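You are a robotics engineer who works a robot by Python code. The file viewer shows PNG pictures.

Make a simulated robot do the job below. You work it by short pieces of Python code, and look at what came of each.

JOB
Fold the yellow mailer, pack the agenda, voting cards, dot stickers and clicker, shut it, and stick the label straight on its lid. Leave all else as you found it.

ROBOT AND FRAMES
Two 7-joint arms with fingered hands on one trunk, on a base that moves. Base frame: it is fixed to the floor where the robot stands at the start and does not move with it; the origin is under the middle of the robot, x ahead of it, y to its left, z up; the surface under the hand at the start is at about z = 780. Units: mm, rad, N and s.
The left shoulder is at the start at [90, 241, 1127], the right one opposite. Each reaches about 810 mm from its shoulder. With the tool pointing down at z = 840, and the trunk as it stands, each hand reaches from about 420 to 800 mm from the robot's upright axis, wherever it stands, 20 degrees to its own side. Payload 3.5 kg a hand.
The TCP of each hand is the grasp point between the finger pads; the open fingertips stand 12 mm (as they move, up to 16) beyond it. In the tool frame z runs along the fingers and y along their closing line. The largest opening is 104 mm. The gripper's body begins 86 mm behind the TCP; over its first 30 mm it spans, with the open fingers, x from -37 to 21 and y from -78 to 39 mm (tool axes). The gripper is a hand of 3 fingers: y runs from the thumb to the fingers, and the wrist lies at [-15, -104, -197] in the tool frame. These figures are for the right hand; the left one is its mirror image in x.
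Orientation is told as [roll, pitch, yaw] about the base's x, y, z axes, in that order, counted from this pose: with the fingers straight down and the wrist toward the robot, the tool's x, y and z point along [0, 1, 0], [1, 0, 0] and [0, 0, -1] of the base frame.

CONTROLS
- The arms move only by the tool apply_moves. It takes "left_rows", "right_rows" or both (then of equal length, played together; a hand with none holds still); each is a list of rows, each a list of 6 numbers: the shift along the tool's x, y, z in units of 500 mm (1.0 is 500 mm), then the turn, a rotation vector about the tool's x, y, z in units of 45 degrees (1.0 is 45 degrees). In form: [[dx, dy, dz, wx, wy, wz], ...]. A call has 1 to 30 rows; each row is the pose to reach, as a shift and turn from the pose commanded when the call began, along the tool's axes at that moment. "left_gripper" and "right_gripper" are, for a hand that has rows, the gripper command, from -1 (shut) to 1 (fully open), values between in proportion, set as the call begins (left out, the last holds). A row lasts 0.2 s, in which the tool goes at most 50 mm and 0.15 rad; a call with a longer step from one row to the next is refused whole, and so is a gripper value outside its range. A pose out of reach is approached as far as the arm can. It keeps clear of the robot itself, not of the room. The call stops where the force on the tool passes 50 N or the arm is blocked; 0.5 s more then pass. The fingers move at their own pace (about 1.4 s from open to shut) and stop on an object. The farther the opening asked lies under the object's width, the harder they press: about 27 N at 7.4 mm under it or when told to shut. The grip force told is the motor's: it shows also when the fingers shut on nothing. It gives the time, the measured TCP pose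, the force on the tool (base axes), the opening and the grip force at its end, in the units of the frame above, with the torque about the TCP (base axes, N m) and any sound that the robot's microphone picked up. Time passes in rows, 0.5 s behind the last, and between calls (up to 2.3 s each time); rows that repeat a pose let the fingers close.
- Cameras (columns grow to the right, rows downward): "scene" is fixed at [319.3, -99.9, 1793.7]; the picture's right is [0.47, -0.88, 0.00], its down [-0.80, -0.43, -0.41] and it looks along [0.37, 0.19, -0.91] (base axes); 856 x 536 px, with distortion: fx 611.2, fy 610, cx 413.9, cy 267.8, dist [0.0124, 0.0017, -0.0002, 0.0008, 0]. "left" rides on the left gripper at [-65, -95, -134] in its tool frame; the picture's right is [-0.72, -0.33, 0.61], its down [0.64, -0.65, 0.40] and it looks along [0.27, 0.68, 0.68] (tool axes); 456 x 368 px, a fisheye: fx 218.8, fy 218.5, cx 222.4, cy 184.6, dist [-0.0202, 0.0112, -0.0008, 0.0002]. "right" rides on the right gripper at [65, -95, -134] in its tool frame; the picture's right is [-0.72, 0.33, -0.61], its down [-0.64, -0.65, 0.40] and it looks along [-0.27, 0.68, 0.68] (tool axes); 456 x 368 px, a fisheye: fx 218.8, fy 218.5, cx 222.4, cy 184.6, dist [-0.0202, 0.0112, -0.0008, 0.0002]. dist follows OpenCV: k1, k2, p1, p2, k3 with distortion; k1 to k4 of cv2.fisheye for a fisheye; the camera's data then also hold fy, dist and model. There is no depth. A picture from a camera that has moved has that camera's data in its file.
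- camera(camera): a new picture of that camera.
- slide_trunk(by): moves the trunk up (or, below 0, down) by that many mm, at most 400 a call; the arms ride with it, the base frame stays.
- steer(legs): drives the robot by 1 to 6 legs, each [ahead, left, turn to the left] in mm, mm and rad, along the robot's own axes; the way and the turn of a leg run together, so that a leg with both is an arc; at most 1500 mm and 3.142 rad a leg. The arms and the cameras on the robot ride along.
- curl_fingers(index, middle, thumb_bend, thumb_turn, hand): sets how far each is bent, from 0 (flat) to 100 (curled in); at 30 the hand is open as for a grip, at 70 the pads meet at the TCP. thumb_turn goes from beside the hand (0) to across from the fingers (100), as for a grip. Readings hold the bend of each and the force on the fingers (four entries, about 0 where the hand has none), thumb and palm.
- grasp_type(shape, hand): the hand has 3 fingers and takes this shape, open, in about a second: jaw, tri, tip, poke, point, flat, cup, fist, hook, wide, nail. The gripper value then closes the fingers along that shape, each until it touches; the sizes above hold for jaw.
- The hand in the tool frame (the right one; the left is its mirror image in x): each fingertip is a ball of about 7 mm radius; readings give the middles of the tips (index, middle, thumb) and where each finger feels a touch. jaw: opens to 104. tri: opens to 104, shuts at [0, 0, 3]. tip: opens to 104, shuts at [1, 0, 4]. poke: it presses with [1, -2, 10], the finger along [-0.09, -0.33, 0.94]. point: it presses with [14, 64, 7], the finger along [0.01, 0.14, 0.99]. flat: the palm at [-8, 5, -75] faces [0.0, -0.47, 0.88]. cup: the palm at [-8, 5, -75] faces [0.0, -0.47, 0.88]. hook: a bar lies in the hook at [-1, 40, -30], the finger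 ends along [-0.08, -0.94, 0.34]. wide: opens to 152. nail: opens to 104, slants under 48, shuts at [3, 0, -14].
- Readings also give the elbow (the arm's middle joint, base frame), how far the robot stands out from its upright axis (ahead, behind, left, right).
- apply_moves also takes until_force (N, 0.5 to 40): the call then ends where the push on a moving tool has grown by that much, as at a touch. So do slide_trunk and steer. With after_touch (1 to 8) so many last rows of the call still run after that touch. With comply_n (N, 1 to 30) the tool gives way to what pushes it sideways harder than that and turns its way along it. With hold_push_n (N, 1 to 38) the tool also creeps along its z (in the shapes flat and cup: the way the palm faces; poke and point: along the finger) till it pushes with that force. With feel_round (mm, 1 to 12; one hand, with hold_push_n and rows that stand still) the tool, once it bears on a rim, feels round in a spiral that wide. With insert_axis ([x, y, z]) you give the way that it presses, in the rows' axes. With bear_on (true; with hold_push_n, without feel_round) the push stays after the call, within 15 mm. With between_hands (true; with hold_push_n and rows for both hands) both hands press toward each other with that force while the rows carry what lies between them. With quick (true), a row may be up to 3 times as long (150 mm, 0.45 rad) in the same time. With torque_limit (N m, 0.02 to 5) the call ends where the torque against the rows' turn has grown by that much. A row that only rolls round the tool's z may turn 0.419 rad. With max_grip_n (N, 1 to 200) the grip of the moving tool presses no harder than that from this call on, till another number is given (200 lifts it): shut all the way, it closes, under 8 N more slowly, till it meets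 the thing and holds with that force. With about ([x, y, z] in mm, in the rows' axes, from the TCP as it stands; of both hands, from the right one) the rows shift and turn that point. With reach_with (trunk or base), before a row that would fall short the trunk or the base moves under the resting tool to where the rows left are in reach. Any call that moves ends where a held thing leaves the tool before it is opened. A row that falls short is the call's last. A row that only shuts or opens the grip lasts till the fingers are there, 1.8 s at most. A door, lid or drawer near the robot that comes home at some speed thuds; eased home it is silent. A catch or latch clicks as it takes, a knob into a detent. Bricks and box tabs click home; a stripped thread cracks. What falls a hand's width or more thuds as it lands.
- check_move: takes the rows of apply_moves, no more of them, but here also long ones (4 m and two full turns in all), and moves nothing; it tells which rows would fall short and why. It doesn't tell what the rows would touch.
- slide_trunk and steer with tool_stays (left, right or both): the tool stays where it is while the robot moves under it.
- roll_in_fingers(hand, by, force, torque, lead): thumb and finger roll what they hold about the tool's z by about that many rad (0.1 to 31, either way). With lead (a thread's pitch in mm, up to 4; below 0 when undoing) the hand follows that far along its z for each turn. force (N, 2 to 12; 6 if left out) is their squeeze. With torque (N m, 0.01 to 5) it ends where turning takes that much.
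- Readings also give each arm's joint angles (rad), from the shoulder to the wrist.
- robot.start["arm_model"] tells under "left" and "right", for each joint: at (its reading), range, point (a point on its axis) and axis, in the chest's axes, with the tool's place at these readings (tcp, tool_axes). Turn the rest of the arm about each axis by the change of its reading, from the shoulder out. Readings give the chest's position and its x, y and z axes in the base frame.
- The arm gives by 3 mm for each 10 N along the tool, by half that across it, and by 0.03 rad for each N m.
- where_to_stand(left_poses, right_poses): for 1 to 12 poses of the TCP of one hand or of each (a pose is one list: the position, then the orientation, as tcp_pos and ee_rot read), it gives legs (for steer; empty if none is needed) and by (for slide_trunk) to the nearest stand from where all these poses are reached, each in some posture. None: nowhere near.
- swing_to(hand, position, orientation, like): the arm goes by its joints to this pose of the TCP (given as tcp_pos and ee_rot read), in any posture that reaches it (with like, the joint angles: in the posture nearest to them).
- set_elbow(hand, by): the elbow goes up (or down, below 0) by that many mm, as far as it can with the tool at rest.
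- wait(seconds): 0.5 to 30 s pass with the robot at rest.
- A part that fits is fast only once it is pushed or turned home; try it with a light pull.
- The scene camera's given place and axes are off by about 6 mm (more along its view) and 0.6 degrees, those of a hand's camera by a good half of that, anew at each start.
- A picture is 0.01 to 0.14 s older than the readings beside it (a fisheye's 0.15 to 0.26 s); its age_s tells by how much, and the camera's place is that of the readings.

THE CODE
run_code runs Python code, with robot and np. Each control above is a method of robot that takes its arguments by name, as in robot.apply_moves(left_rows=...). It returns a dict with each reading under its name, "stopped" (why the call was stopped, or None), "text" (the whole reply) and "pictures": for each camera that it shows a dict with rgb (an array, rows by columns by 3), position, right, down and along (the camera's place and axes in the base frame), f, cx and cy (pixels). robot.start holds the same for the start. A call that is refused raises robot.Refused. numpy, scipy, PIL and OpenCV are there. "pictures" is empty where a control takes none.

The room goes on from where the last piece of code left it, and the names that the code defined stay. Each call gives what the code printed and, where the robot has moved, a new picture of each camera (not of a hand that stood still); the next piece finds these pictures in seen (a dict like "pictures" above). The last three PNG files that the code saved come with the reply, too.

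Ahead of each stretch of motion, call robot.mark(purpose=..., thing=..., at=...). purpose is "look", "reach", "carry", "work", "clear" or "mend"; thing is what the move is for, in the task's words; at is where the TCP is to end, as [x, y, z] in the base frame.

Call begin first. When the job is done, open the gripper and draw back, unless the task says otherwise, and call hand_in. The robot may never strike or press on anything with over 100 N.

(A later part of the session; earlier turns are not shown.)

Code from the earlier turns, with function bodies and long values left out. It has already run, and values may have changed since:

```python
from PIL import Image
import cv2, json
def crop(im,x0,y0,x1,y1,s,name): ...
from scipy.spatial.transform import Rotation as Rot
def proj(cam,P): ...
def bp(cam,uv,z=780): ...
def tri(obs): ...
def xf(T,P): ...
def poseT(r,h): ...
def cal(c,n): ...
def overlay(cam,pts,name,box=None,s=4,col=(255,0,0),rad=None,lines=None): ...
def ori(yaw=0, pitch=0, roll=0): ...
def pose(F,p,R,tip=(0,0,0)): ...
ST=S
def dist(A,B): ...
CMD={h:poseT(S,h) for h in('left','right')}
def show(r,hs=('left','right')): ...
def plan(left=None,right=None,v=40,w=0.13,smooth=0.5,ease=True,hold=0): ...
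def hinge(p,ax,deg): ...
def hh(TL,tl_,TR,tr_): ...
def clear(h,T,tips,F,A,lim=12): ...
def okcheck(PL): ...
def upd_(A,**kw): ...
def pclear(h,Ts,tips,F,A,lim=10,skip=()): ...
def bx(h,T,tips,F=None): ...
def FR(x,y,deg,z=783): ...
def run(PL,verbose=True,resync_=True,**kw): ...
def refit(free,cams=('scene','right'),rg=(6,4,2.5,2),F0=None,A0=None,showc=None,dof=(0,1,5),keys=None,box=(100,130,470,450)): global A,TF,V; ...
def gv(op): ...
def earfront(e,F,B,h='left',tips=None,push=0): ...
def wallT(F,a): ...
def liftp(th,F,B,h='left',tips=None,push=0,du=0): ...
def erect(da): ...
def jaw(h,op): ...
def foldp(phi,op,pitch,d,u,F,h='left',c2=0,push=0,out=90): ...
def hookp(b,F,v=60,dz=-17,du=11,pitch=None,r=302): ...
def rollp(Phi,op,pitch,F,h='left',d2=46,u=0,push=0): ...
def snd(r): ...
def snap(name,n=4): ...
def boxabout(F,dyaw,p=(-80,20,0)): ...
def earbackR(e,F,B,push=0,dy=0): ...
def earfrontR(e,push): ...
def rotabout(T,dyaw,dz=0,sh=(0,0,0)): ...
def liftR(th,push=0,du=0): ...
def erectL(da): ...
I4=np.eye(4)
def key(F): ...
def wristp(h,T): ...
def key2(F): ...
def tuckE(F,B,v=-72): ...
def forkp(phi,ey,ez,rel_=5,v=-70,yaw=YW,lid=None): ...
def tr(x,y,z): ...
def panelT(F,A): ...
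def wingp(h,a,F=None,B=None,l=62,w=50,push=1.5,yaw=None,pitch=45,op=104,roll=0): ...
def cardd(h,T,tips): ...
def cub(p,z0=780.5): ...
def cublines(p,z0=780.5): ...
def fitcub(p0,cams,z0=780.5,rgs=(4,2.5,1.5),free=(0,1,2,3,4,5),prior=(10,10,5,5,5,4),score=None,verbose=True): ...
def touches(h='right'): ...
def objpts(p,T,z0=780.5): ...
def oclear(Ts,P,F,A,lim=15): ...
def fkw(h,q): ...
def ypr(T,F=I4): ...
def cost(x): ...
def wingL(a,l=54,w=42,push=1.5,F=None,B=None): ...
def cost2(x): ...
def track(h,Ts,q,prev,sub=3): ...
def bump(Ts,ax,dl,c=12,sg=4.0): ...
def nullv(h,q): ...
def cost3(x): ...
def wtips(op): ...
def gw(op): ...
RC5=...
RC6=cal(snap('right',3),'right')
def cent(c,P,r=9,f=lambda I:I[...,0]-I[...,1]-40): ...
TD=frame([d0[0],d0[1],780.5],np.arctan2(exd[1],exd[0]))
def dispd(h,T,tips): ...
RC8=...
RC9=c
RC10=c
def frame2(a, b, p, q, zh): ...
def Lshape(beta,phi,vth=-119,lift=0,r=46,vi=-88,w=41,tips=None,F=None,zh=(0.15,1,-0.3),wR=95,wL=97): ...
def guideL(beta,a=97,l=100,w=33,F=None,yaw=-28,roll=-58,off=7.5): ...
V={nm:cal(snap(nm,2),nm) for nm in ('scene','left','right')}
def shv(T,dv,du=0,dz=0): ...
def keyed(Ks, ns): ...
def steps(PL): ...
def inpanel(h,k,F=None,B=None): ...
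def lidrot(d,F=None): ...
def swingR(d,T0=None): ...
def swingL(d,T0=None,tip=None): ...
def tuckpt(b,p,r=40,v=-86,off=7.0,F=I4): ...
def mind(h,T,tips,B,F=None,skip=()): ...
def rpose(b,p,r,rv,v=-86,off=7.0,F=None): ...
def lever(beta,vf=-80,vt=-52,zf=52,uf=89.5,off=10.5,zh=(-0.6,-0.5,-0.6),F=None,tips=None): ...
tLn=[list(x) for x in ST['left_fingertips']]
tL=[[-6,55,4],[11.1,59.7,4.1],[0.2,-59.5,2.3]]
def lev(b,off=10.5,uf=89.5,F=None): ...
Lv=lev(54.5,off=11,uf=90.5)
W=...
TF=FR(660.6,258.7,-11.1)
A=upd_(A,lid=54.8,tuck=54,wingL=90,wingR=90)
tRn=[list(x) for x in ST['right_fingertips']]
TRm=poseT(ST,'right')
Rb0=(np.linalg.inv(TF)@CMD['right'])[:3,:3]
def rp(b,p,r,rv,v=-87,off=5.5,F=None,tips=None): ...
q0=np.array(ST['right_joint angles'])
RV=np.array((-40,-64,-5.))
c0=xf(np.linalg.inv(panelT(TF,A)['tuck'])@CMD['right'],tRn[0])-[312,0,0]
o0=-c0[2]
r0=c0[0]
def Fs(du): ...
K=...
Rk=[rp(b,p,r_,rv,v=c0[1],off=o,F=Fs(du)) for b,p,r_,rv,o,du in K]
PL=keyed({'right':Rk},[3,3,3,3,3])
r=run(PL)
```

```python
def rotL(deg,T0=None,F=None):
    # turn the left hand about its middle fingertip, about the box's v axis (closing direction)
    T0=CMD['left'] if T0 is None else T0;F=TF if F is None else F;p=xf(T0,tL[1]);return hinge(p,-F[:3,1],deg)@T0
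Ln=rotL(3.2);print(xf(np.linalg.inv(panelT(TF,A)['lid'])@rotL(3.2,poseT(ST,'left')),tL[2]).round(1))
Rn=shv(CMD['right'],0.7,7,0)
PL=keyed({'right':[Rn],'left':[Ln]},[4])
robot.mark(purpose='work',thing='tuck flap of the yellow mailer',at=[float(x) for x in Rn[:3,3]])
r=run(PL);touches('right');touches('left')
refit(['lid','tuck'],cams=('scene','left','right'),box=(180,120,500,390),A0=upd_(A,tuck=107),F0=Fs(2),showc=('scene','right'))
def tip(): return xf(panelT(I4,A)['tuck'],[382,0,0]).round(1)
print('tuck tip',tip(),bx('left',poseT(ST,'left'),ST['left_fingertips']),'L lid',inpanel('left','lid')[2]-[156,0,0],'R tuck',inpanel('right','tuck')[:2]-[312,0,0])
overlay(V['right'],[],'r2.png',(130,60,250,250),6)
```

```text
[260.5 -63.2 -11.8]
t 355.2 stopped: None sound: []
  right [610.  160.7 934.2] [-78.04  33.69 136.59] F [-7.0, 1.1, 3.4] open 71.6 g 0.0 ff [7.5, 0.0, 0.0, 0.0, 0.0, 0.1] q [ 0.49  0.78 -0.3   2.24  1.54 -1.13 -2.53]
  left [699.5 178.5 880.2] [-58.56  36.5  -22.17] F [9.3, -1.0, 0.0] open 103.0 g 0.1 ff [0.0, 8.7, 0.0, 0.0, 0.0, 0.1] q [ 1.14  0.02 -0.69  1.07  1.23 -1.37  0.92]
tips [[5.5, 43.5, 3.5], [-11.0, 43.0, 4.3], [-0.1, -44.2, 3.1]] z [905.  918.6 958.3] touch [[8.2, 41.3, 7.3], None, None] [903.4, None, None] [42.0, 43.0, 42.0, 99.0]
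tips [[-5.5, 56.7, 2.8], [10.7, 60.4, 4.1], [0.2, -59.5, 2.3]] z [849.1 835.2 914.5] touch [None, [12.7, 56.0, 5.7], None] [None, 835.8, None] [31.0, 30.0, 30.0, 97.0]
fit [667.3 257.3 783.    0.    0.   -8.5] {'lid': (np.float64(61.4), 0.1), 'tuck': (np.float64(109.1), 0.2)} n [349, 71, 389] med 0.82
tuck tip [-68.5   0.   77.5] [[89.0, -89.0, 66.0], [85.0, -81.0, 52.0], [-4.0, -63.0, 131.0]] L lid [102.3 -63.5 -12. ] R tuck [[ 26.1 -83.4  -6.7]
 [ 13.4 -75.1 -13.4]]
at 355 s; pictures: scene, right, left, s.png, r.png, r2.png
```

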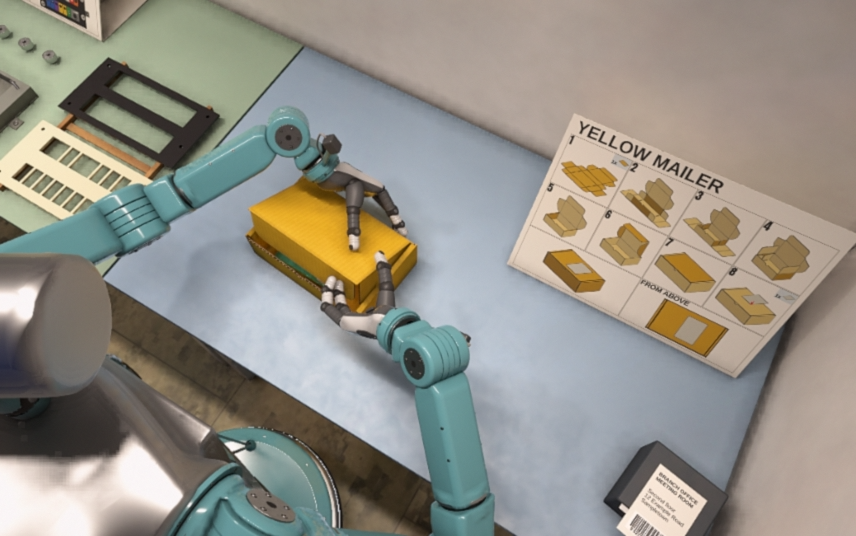

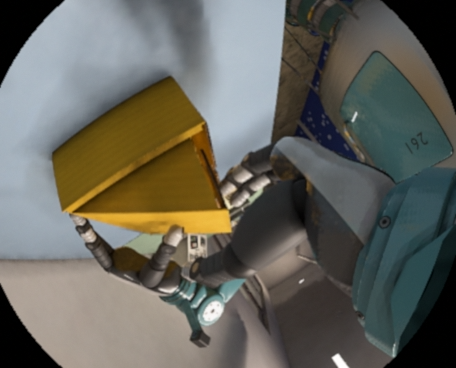

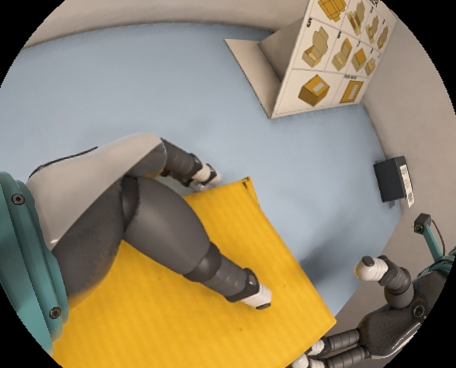

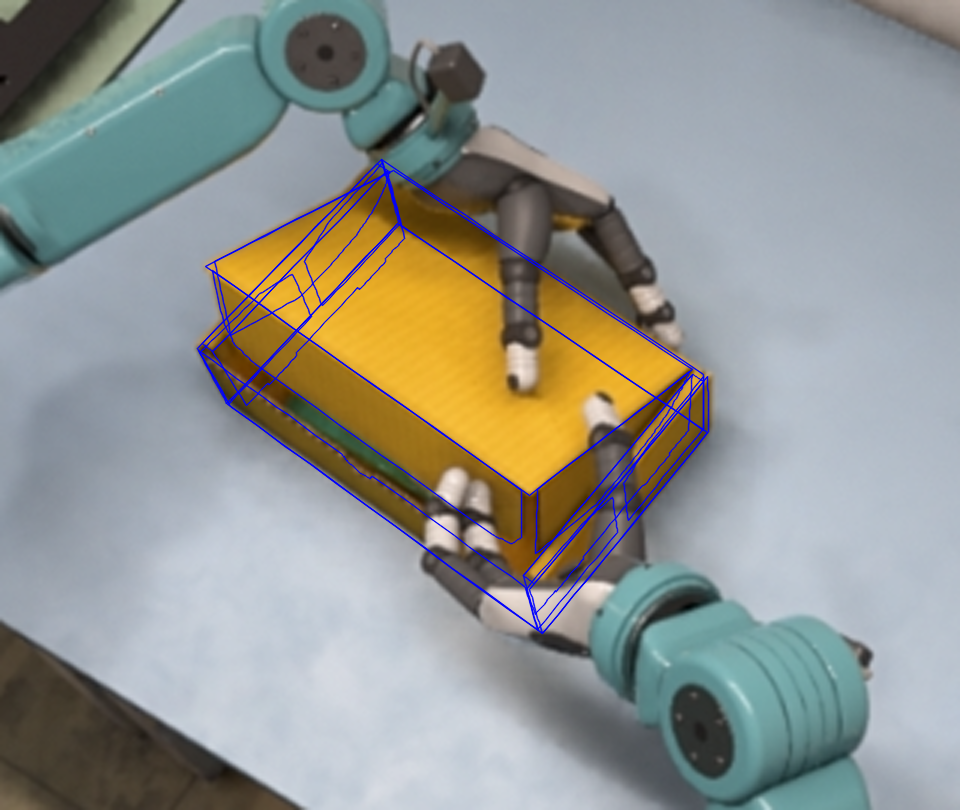

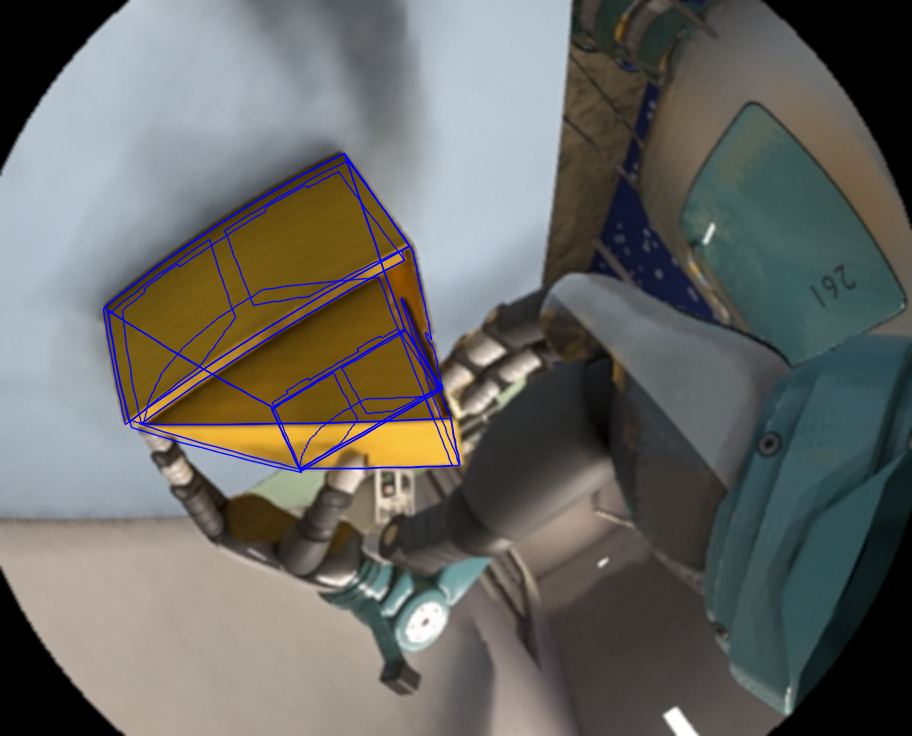

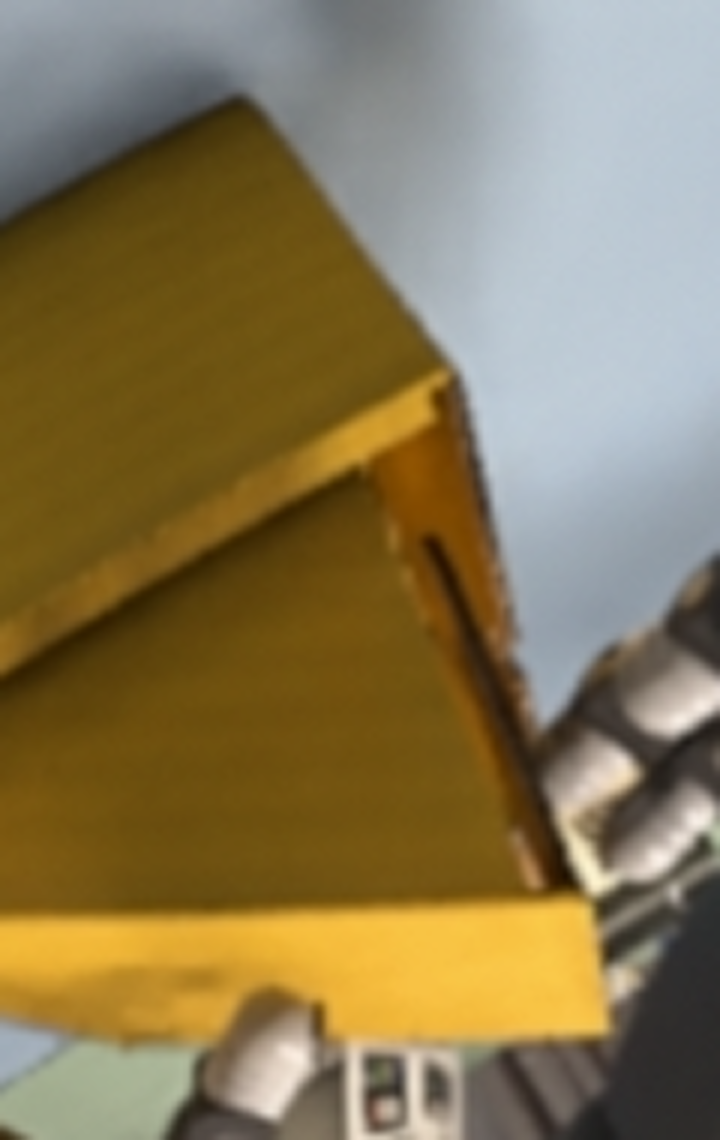

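```python
from scipy.optimize import brentq
TLm=poseT(ST,'left');tLm=ST['left_fingertips']
def Lang(b,off=8.0,T0=None,tips=None):
    T0=TLm if T0 is None else T0;tips=tLm if tips is None else tips;P=np.linalg.inv(panelT(TF,upd_(A,lid=b))['lid'])
    return brentq(lambda d:xf(P@rotL(d,T0),tips[2])[2]+off,-10,60)
def followR(b,p):
    P0=panelT(TF,A)['tuck'];P1=panelT(TF,upd_(A,lid=b,tuck=p))['tuck'];c=xf(CMD['right'],ST['right_fingertips'][0]);T=CMD['right'].copy();T[:3,3]+=xf(P1@np.linalg.inv(P0),c)-c;return T
K=[(64,109),(68,108),(73,106)]
Rk=[followR(*k) for k in K];Lk=[rotL(Lang(k[0],o)) for k,o in zip(K,(9,8,8))]
for k,a,b in zip(K,Rk,Lk):
    B=upd_(A,lid=k[0],tuck=k[1]);print(bx('right',a,ST['right_fingertips']),mind('right',a,ST['right_fingertips'],B,skip=[('tuck','index'),('tuck','middle')]),bx('left',b,tLm),hh(b,tLm,a,ST['right_fingertips']))
PL=keyed({'right':Rk,'left':Lk},[2,2,3]);print(steps(PL))
robot.mark(purpose='work',thing='lid of the yellow mailer',at=[float(x) for x in Rk[-1][:3,3]])
r=run(PL);touches('right');touches('left')
refit(['lid','tuck'],cams=('scene','left','right'),box=(180,120,500,390),A0=upd_(A,lid=73,tuck=106),showc=('scene','right'))
print('tuck tip',tip(),bx('left',poseT(ST,'left'),ST['left_fingertips']),'L lid',inpanel('left','lid')[2]-[156,0,0],'R tuck',inpanel('right','tuck')[:2]-[312,0,0])
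```

```text
[[-67.0, -83.0, 116.0], [-71.0, -74.0, 130.0], [-9.0, -123.0, 170.0]] (8.0, 'lid-middle') [[83.0, -91.0, 66.0], [80.0, -83.0, 52.0], [-12.0, -65.0, 126.0]] ('thumb', 'index', 43)
[[-70.0, -83.0, 106.0], [-74.0, -74.0, 119.0], [-13.0, -123.0, 159.0]] (7.4, 'lid-middle') [[82.0, -91.0, 66.0], [80.0, -83.0, 52.0], [-17.0, -65.0, 120.0]] ('thumb', 'index', 41)
[[-73.0, -83.0, 93.0], [-78.0, -74.0, 106.0], [-16.0, -123.0, 146.0]] (6.8, 'lid-middle') [[81.0, -91.0, 66.0], [80.0, -83.0, 52.0], [-22.0, -65.0, 112.0]] ('thumb', 'middle', 41)
{'right': [5.36, 0.0], 'left': [2.15, 0.04]}
t 356.9 stopped: None sound: []
  right [603.2 162.7 906.8] [-78.15  33.8  136.48] F [-5.8, 1.8, 2.3] open 72.4 g 0.0 ff [6.0, 0.0, 0.0, 0.0, 0.0, 0.0] q [ 0.4   0.78 -0.32  2.23  1.51 -1.08 -2.6 ]
  left [689.2 179.4 871.8] [-55.29  24.58 -20.74] F [8.8, -0.9, 0.4] open 100.6 g 0.0 ff [0.0, 8.1, 0.1, 0.0, 0.6, 0.0] q [ 1.03  0.11 -0.74  1.32  1.15 -1.23  0.92]
tips [[6.2, 44.5, 4.0], [-11.0, 43.0, 4.3], [-0.1, -44.2, 3.1]] z [876.3 891.1 930.9] touch [[7.2, 41.3, 7.2], None, None] [876.7, None, None] [42.0, 43.0, 42.0, 99.0]
tips [[-5.5, 56.7, 2.8], [11.1, 58.0, 4.6], [-0.9, -59.6, 1.2]] z [850.9 837.  896.6] touch [None, [11.8, 54.1, 6.2], [5.4, -58.7, 5.4]] [None, 837.3, 889.4] [31.0, 31.0, 18.0, 97.0]
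fit [662.5 258.5 783.    0.    0.   -8.4] {'lid': (np.float64(71.2), 0.1), 'tuck': (np.float64(106.6), 0.3)} n [292, 70, 311] med 0.59
tuck tip [-70.3   0.   52.3] [[88.0, -91.0, 68.0], [85.0, -82.0, 54.0], [-15.0, -64.0, 114.0]] L lid [103.6 -64.3  -8.8] R tuck [[ 29.  -82.3  -1.5]
 [ 14.4 -74.5  -6.5]]
at 357 s; pictures: scene, right, left, s.png, r.png
```

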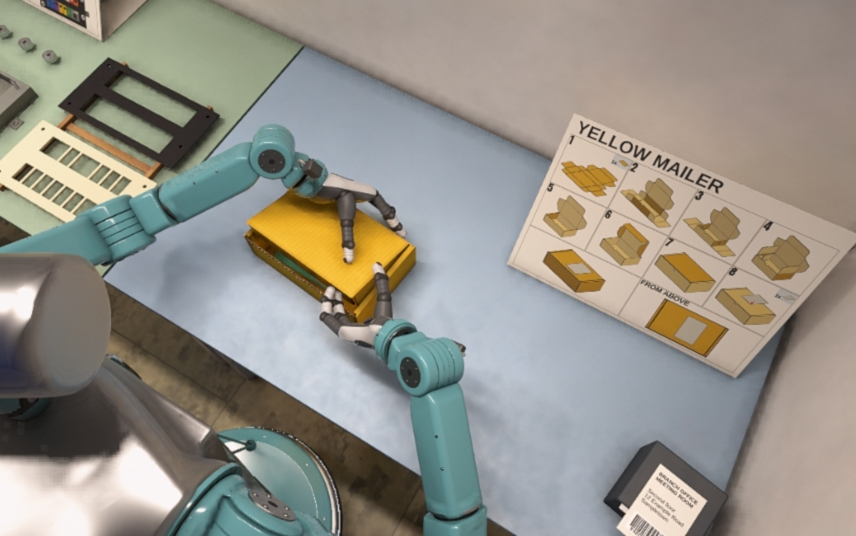

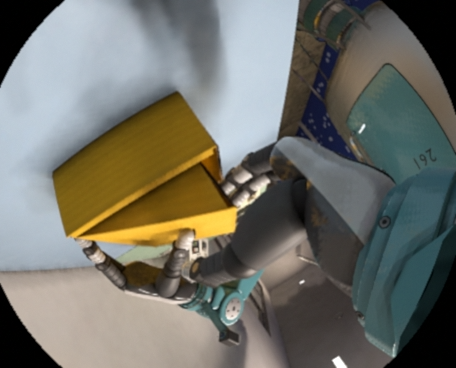

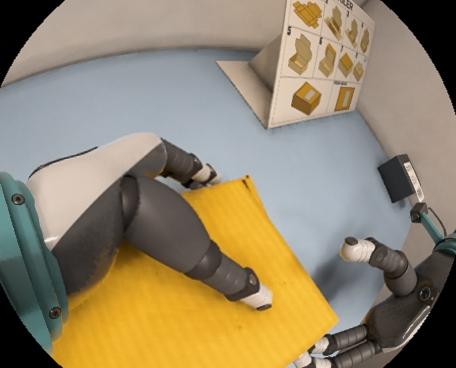

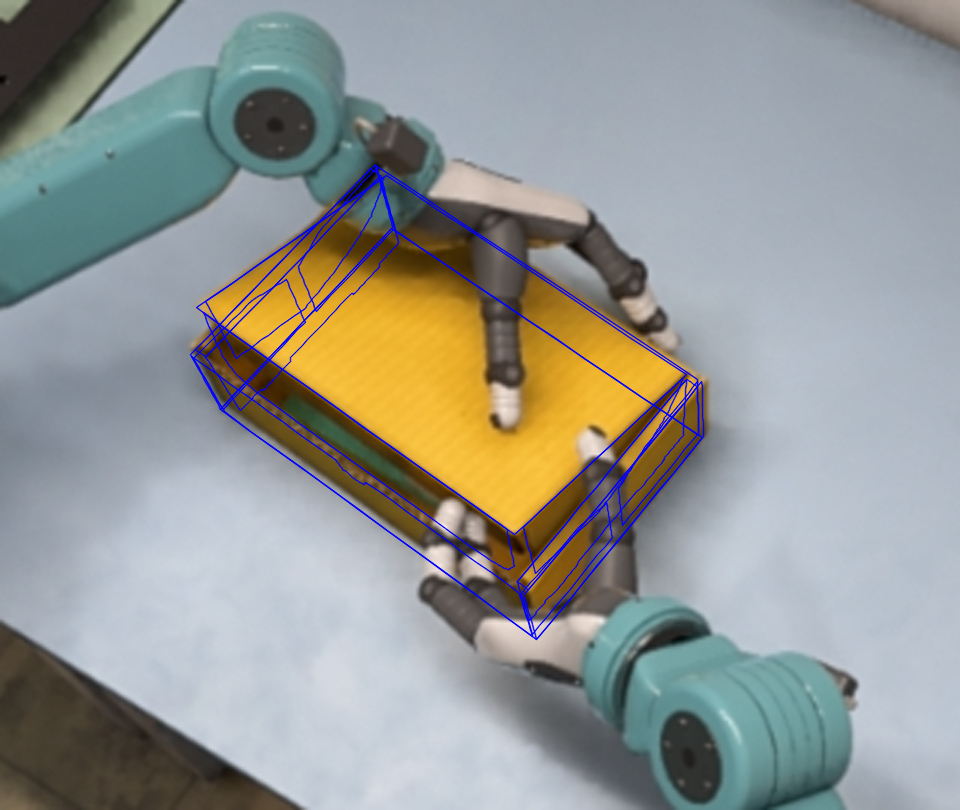

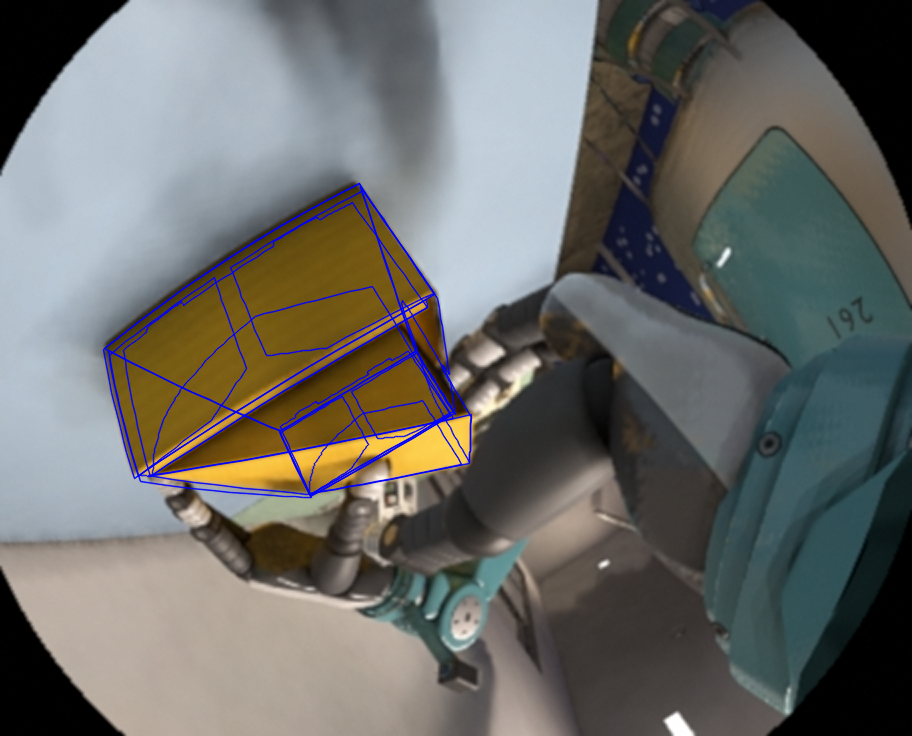

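```python
TF=Fs(1.2);TLm=shv(poseT(ST,'left'),0,1.5,0);tLm=[ST['left_fingertips'][0],ST['left_fingertips'][1],[0.2,-59.5,2.3]]
Lk=[rotL(Lang(b,o),TLm) for b,o in((72,7),(74,6),(82,5),(90,4.5))]
Rk=[shv(CMD['right'],-1,-7,0),shv(CMD['right'],-6,-17,5),shv(CMD['right'],-20,-24,14),shv(CMD['right'],-32,-26,22)]
for b,a,l_ in zip((72,74,82,90),Rk,Lk): print(bx('left',l_,tLm),clear('left',l_,tLm,TF,upd_(A,lid=b,tuck=95),8),hh(l_,tLm,a,ST['right_fingertips']))
PL=keyed({'right':Rk,'left':Lk},[2,2,3,4]);print(steps(PL))
robot.mark(purpose='work',thing='lid of the yellow mailer',at=[float(x) for x in Lk[-1][:3,3]])
r=run(PL);print(snd(r));touches('right');touches('left')
refit(['lid'],cams=('scene','left','right'),box=(180,120,500,390),A0=upd_(A,lid=87,tuck=91),showc=('scene','right'))
print(bx('left',poseT(ST,'left'),ST['left_fingertips']),'L lid',inpanel('left','lid')[2]-[156,0,0])
```

```text
[[88.0, -91.0, 68.0], [86.0, -82.0, 54.0], [-16.0, -64.0, 111.0]] ['back-middle -4', 'lid-thumb -3'] ('thumb', 'middle', 50)
[[88.0, -91.0, 68.0], [86.0, -82.0, 54.0], [-19.0, -64.0, 107.0]] ['back-middle -4', 'lid-thumb -4'] ('thumb', 'index', 57)
[[86.0, -91.0, 68.0], [85.0, -82.0, 54.0], [-25.0, -64.0, 92.0]] ['back-middle -4', 'lid-thumb -5'] ('thumb', 'index', 64)
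[[84.0, -91.0, 68.0], [85.0, -82.0, 53.0], [-29.0, -64.0, 76.0]] ['back-index -5', 'lid-thumb -6'] ('thumb', 'index', 76)
{'right': [6.12, 0.0], 'left': [2.72, 0.05]}
t 359.6 stopped: None sound: []
  right [575.9 133.7 928.8] [-78.15  34.03 135.91] F [-0.3, -0.4, 0.4] open 73.0 g 0.0 ff [0.0, 0.1, 0.0, 0.1, 0.0, 0.0] q [ 0.27  0.91 -0.16  2.33  1.62 -1.06 -2.6 ]
  left [682.4 181.1 855.4] [-51.62   6.88 -19.54] F [2.3, -0.7, 2.4] open 101.0 g 0.0 ff [0.0, 0.0, 0.0, 0.0, 3.1, 0.0] q [ 0.89  0.19 -0.77  1.54  0.97 -1.    0.83]
['t: 359.6']
tips [[6.6, 42.4, 3.6], [-11.0, 43.0, 4.3], [-0.1, -44.2, 3.1]] z [899.1 912.9 953.1] touch [None, None, None] [None, None, None] [42.0, 43.0, 42.0, 99.0]
tips [[-5.5, 56.7, 2.8], [11.4, 59.1, 3.8], [0.4, -63.6, -0.8]] z [851.2 837.1 863.2] touch [None, None, [5.6, -61.8, 2.9]] [None, None, 856.7] [31.0, 30.0, 17.0, 97.0]
fit [660.1 257.5 783.    0.    0.   -9. ] {'lid': (np.float64(89.4), 0.2)} n [377, 134, 340] med 0.7
[[88.0, -88.0, 68.0], [91.0, -78.0, 54.0], [-28.0, -60.0, 80.0]] L lid [108.1 -59.5  -7.1]
at 360 s; pictures: scene, right, left, s.png, r.png
```

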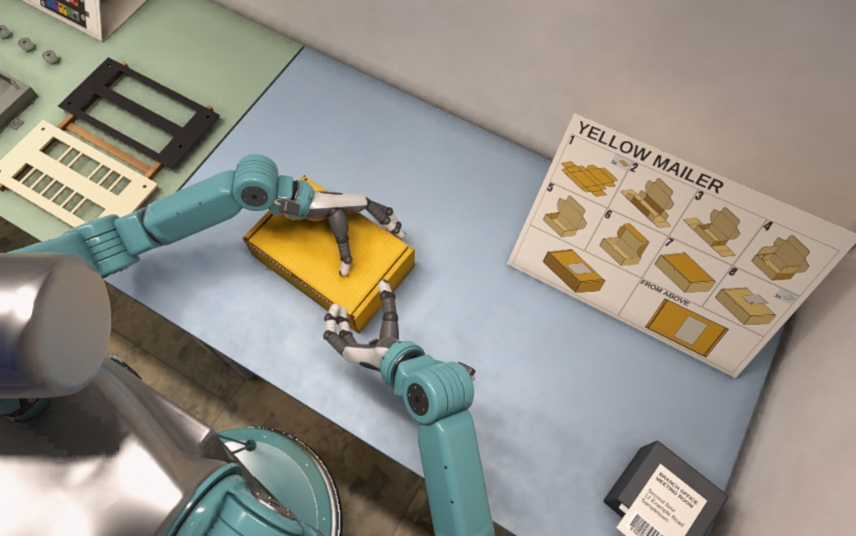

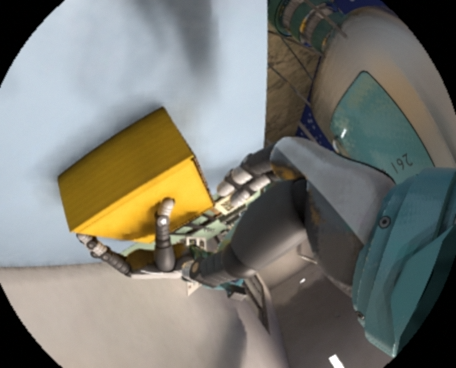

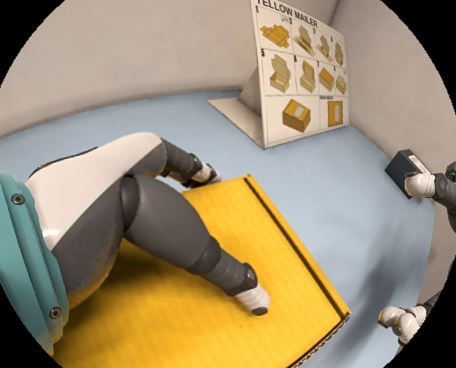

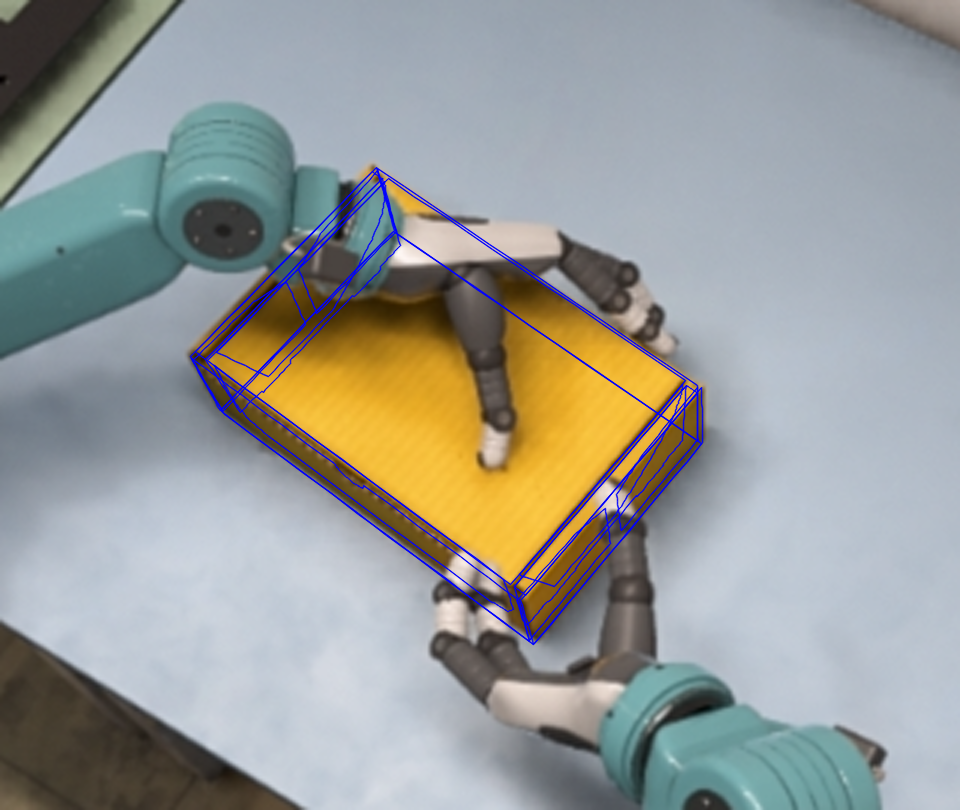

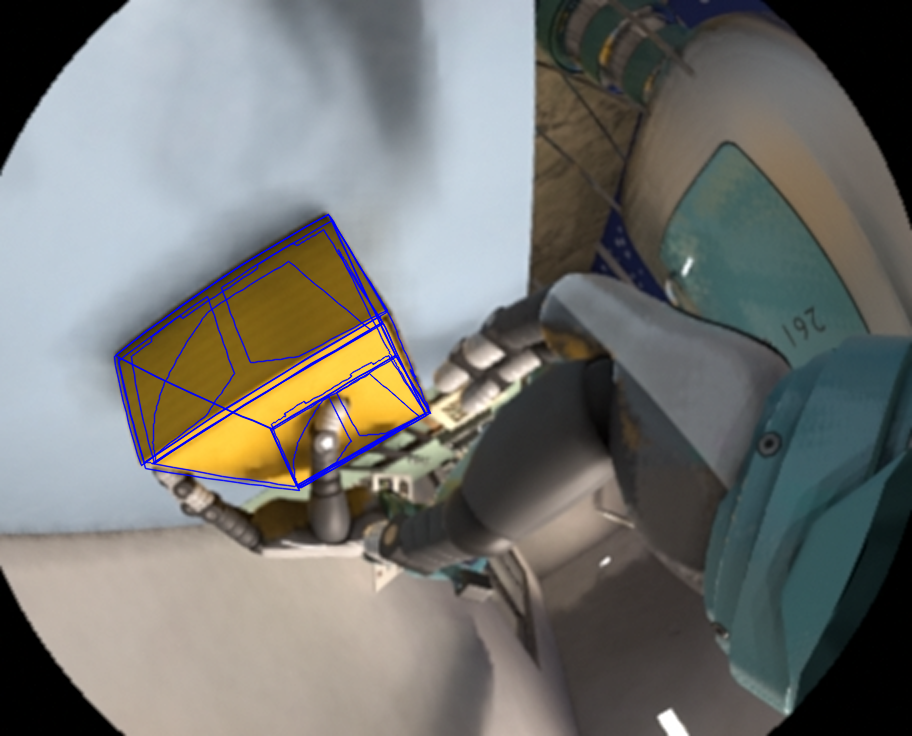

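```python
print(ST['text'])
Lc=np.array([525,-388,854.])
def around(c,P,half,s):
    u,v=proj(c,P);H,W_=c['rgb'].shape[:2];x0=int(np.clip(u-half,0,W_-2*half));y0=int(np.clip(v-half,0,H-2*half))
    return cv2.resize(np.ascontiguousarray(c['rgb'][y0:y0+2*half,x0:x0+2*half]),None,fx=s,fy=s,interpolation=cv2.INTER_CUBIC)
ims=[around(c,Lc,60,4) for c in (RC5,RC6,RC8,RC9,RC10,V['left'])]
Image.fromarray(np.vstack([np.hstack(ims[:3]),np.hstack(ims[3:])])).save('a.png')
for c in (RC5,RC6,RC8,RC9,RC10,V['left']): print(np.round(c['position']))
S_=snap('scene',6);crop(S_['rgb'],590,420,750,536,7,'b.png')
```

```text
t: 359.6
left_tcp_pos: [682.4, 181.1, 855.4]
left_ee_rot: [-0.901, 0.12, -0.341]
left_contact_force: [2.3, -0.7, 2.4]
left_ft_torque: [0.08, 0.2, 0.01]
left_opening: 101.0
left_grasp_force: 0.0
left_shape: jaw
left_bend: [31.0, 30.0, 17.0, 97.0]
left_finger forces: [0.0, 0.0, 0.0, 0.0, 3.1, 0.0]
left_fingertips: [[-5.5, 56.7, 2.8], [11.4, 59.1, 3.8], [0.4, -63.6, -0.8]]
left_touch: [-, -, [5.6, -61.8, 2.9]]
left_joint angles: [0.888, 0.187, -0.768, 1.545, 0.967, -1.005, 0.829]
left_elbow: [460.2, 556.7, 904.5]
right_tcp_pos: [575.9, 133.7, 928.8]
right_ee_rot: [-1.364, 0.594, 2.372]
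right_contact_force: [-0.3, -0.4, 0.4]
right_ft_torque: [0.0, -0.02, -0.01]
right_opening: 73.0
right_grasp_force: 0.0
right_shape: wide
right_bend: [42.0, 43.0, 42.0, 99.0]
right_finger forces: [0.0, 0.1, 0.0, 0.1, 0.0, 0.0]
right_fingertips: [[6.6, 42.4, 3.6], [-11.0, 43.0, 4.3], [-0.1, -44.2, 3.1]]
right_joint angles: [0.271, 0.906, -0.159, 2.335, 1.623, -1.058, -2.602]
right_elbow: [265.7, -190.0, 935.6]
left joints allow a turn about the tool's z of: [1.396, -1.92]
right joints allow a turn about the tool's z of: [3.491, -0.524]
trunk travel left (down, up): [-222.0, 532.0]
robot x, y, heading: [155.1, 291.8, -0.042]
stands out: [621.0, 240.0, 348.0, 553.0]
chest position: [223.5, 288.4, 1129.0]
chest axes: [[0.9794, -0.0405, -0.1976], [0.0414, 0.9991, 0.0], [0.1975, -0.0082, 0.9803]]
[420. -49. 975.]
[416. -52. 931.]
[ 455. -326.  963.]
[ 453. -325.  926.]
[ 454. -321.  944.]
[633. 264. 996.]
at 360 s; pictures: a.png, b.png
```

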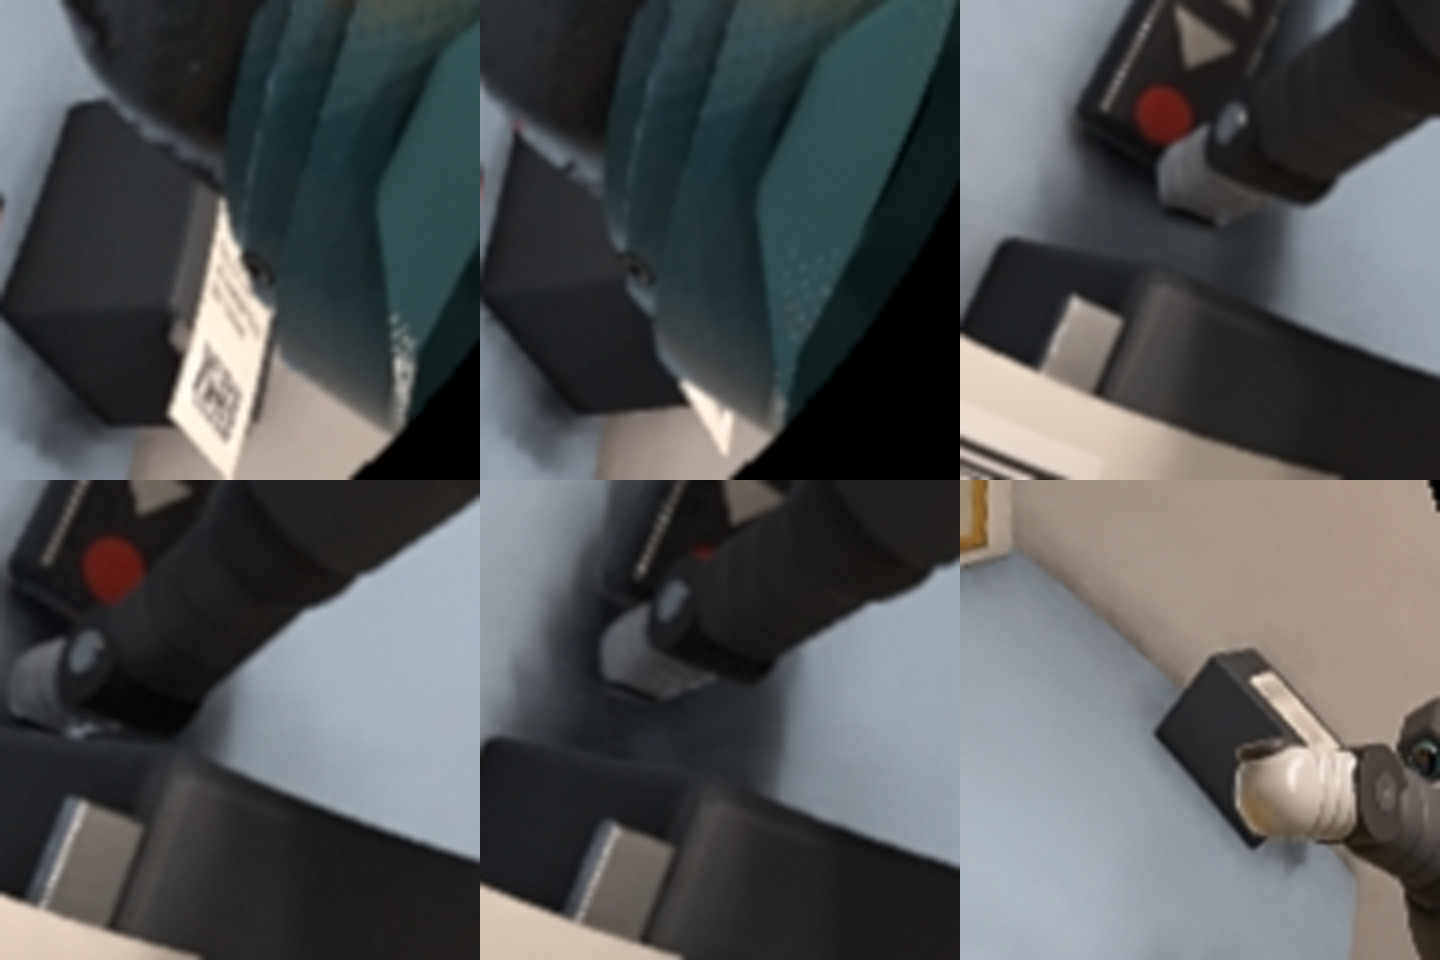

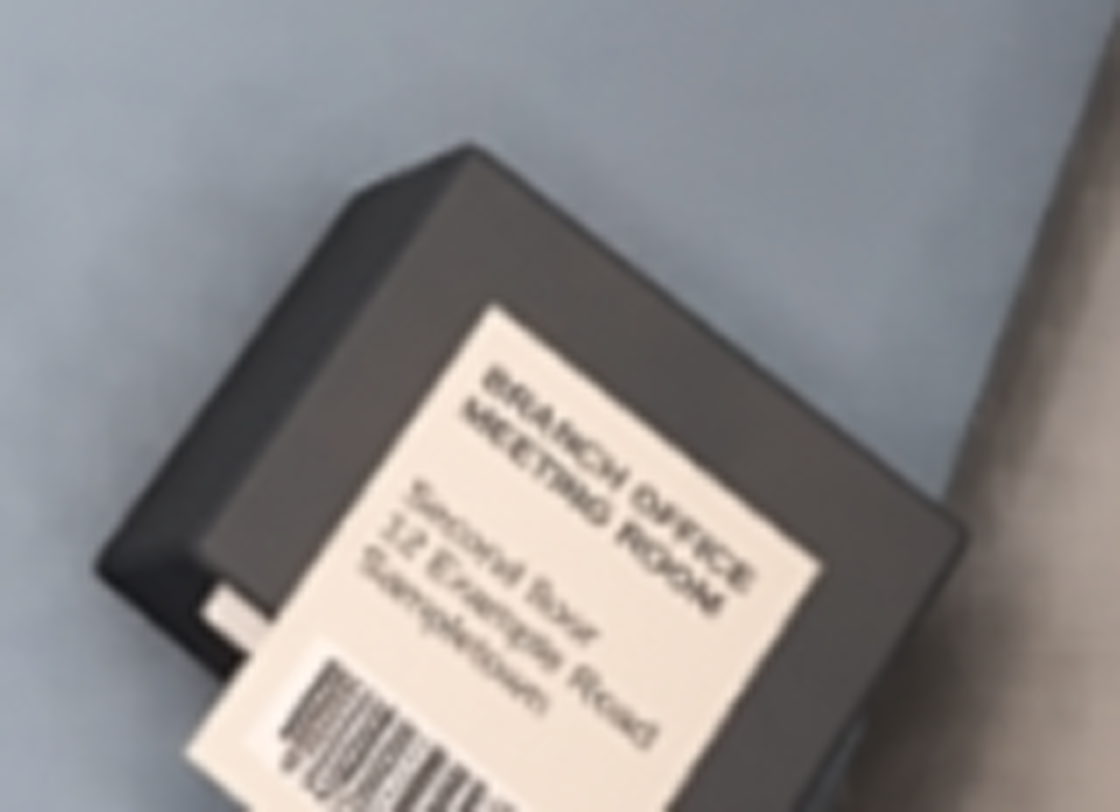

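```python
def gridcrop(c,box,s,name,step=10):
    x0,y0,x1,y1=box;im=cv2.resize(np.ascontiguousarray(c['rgb'][y0:y1,x0:x1]),None,fx=s,fy=s,interpolation=cv2.INTER_CUBIC)
    Image.fromarray(im).save(name)
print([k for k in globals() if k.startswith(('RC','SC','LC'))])
gridcrop(RC8,(0,130,456,368),3,'a.png');gridcrop(RC9,(0,130,456,368),3,'b.png');gridcrop(RC5,(290,230,410,368),8,'c.png')
print(TD)
```

```text
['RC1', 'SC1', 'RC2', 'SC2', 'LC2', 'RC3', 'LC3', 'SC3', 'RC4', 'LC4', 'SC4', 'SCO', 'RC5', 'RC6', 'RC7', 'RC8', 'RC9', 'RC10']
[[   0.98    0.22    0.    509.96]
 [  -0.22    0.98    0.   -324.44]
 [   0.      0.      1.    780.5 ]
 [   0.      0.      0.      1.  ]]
at 360 s; pictures: a.png, b.png, c.png
```

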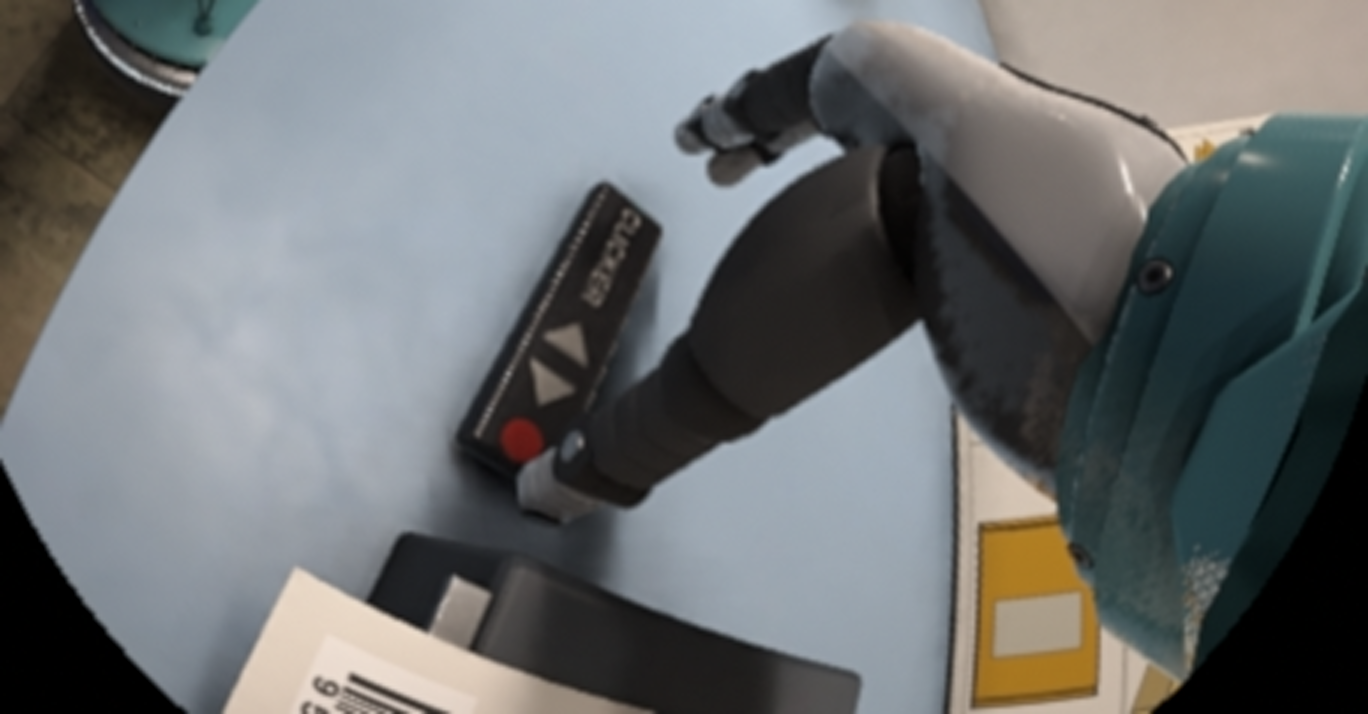

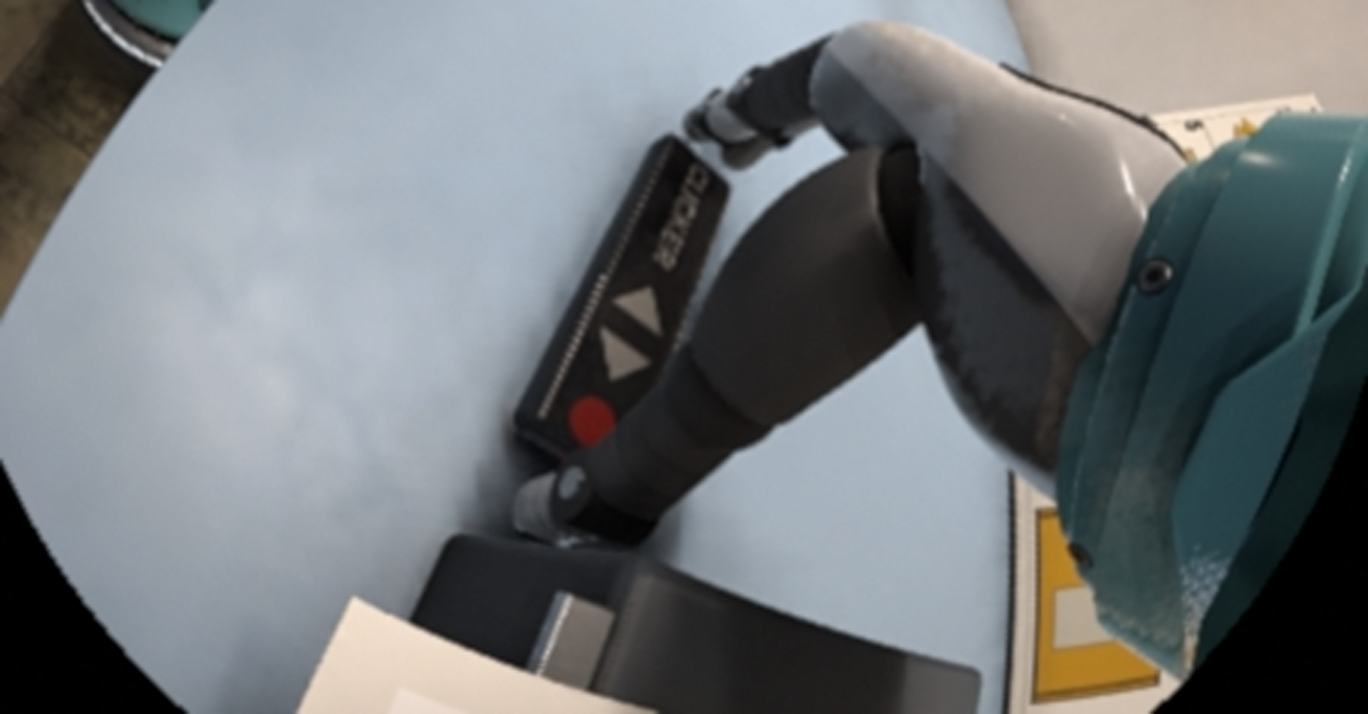

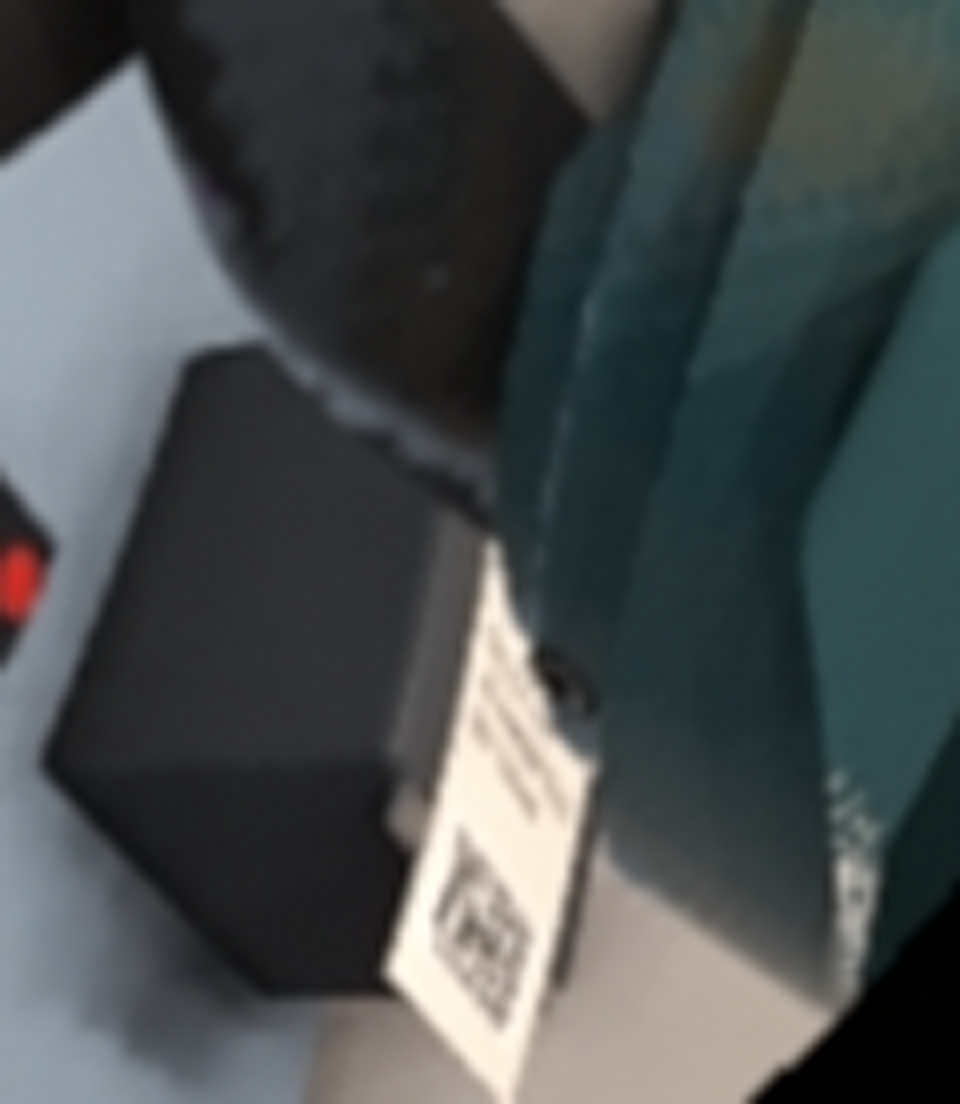

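```python
Sc=cal(S_,'scene')
def px(x,y,x0,y0,s): return np.array([x0+(x+0.5)/s-0.5,y0+(y+0.5)/s-0.5])
s_=lambda x,y:(Sc,px(x,y,590,420,7));a_=lambda x,y:(RC8,px(x,y,0,130,3));b_=lambda x,y:(RC9,px(x,y,0,130,3));c_=lambda x,y:(RC5,px(x,y,290,230,8))
NL,e=tri([s_(183,752),a_(296,567),b_(354,596),c_(384,972)]);print('near-left',NL,np.round(e,1));print(tri([a_(296,567),b_(354,596),c_(384,972)]))
lip,e=tri([s_(200,612),a_(453,576),b_(560,593)]);print('lip front',lip,np.round(e,1))
lip2,e=tri([s_(224,582),a_(491,592),b_(615,613)]);print('lip back',lip2,np.round(e,1))
d1,e=tri([s_(192,548),a_(512,556),b_(640,558),c_(392,760)]);print('disp top front-left',d1,np.round(e,1))
d2,e=tri([s_(472,143),a_(862,672),b_(982,668)]);print('disp top back-left',d2,np.round(e,1))
for z in (NL[2],):
    FL=bp(*s_(493,303),z);FRr=bp(*s_(825,568),z);NR=bp(*c_(512,1108),z);NLs=bp(*s_(183,752),z)
    print(FL,FRr,NR,NLs,'len',np.linalg.norm(FL-NLs),'wid',np.linalg.norm(FL-FRr),'yaw',np.degrees(np.arctan2(*(FL-NLs)[[1,0]])),np.degrees(np.arctan2(*(FL-FRr)[[1,0]]))-90)
print(xf(np.linalg.inv(TD),np.array([NL,lip,lip2,d1,d2,FL,FRr,NR])).round(1))
```

```text
near-left [ 470.88 -334.34  851.82] [1.2 1.3 1.9 2.5]
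(array([ 470.51, -334.  ,  851.84]), [1.8186963997761025, 1.6811906677803858, 2.1235956733145684])
lip front [ 498.49 -328.49  849.45] [1.1 0.9 2. ]
lip back [ 505.75 -330.08  851.24] [1.3 0.6 1.9]
disp top front-left [ 506.53 -322.21  852.88] [2.5 1.4 2.1 3.5]
disp top back-left [ 614.55 -345.51  850.42] [1.8 0.6 2.3]
[ 584.86 -361.57  851.82] [ 567.07 -437.62  851.82] [ 451.42 -410.    851.82] [ 471.94 -335.09  851.82] len 115.98741865773353 wid 78.10753541143535 yaw -13.197095208164932 -13.165046537892934
[[-36.  -18.1  71.3]
 [-10.3  -6.4  68.9]
 [ -2.9  -6.4  70.7]
 [ -3.8   1.4  72.4]
 [106.7   2.1  69.9]
 [ 81.2 -20.   71.3]
 [ 80.3 -98.1  71.3]
 [-38.6 -96.2  71.3]]
at 360 s; pictures: none, as the robot has not moved
```

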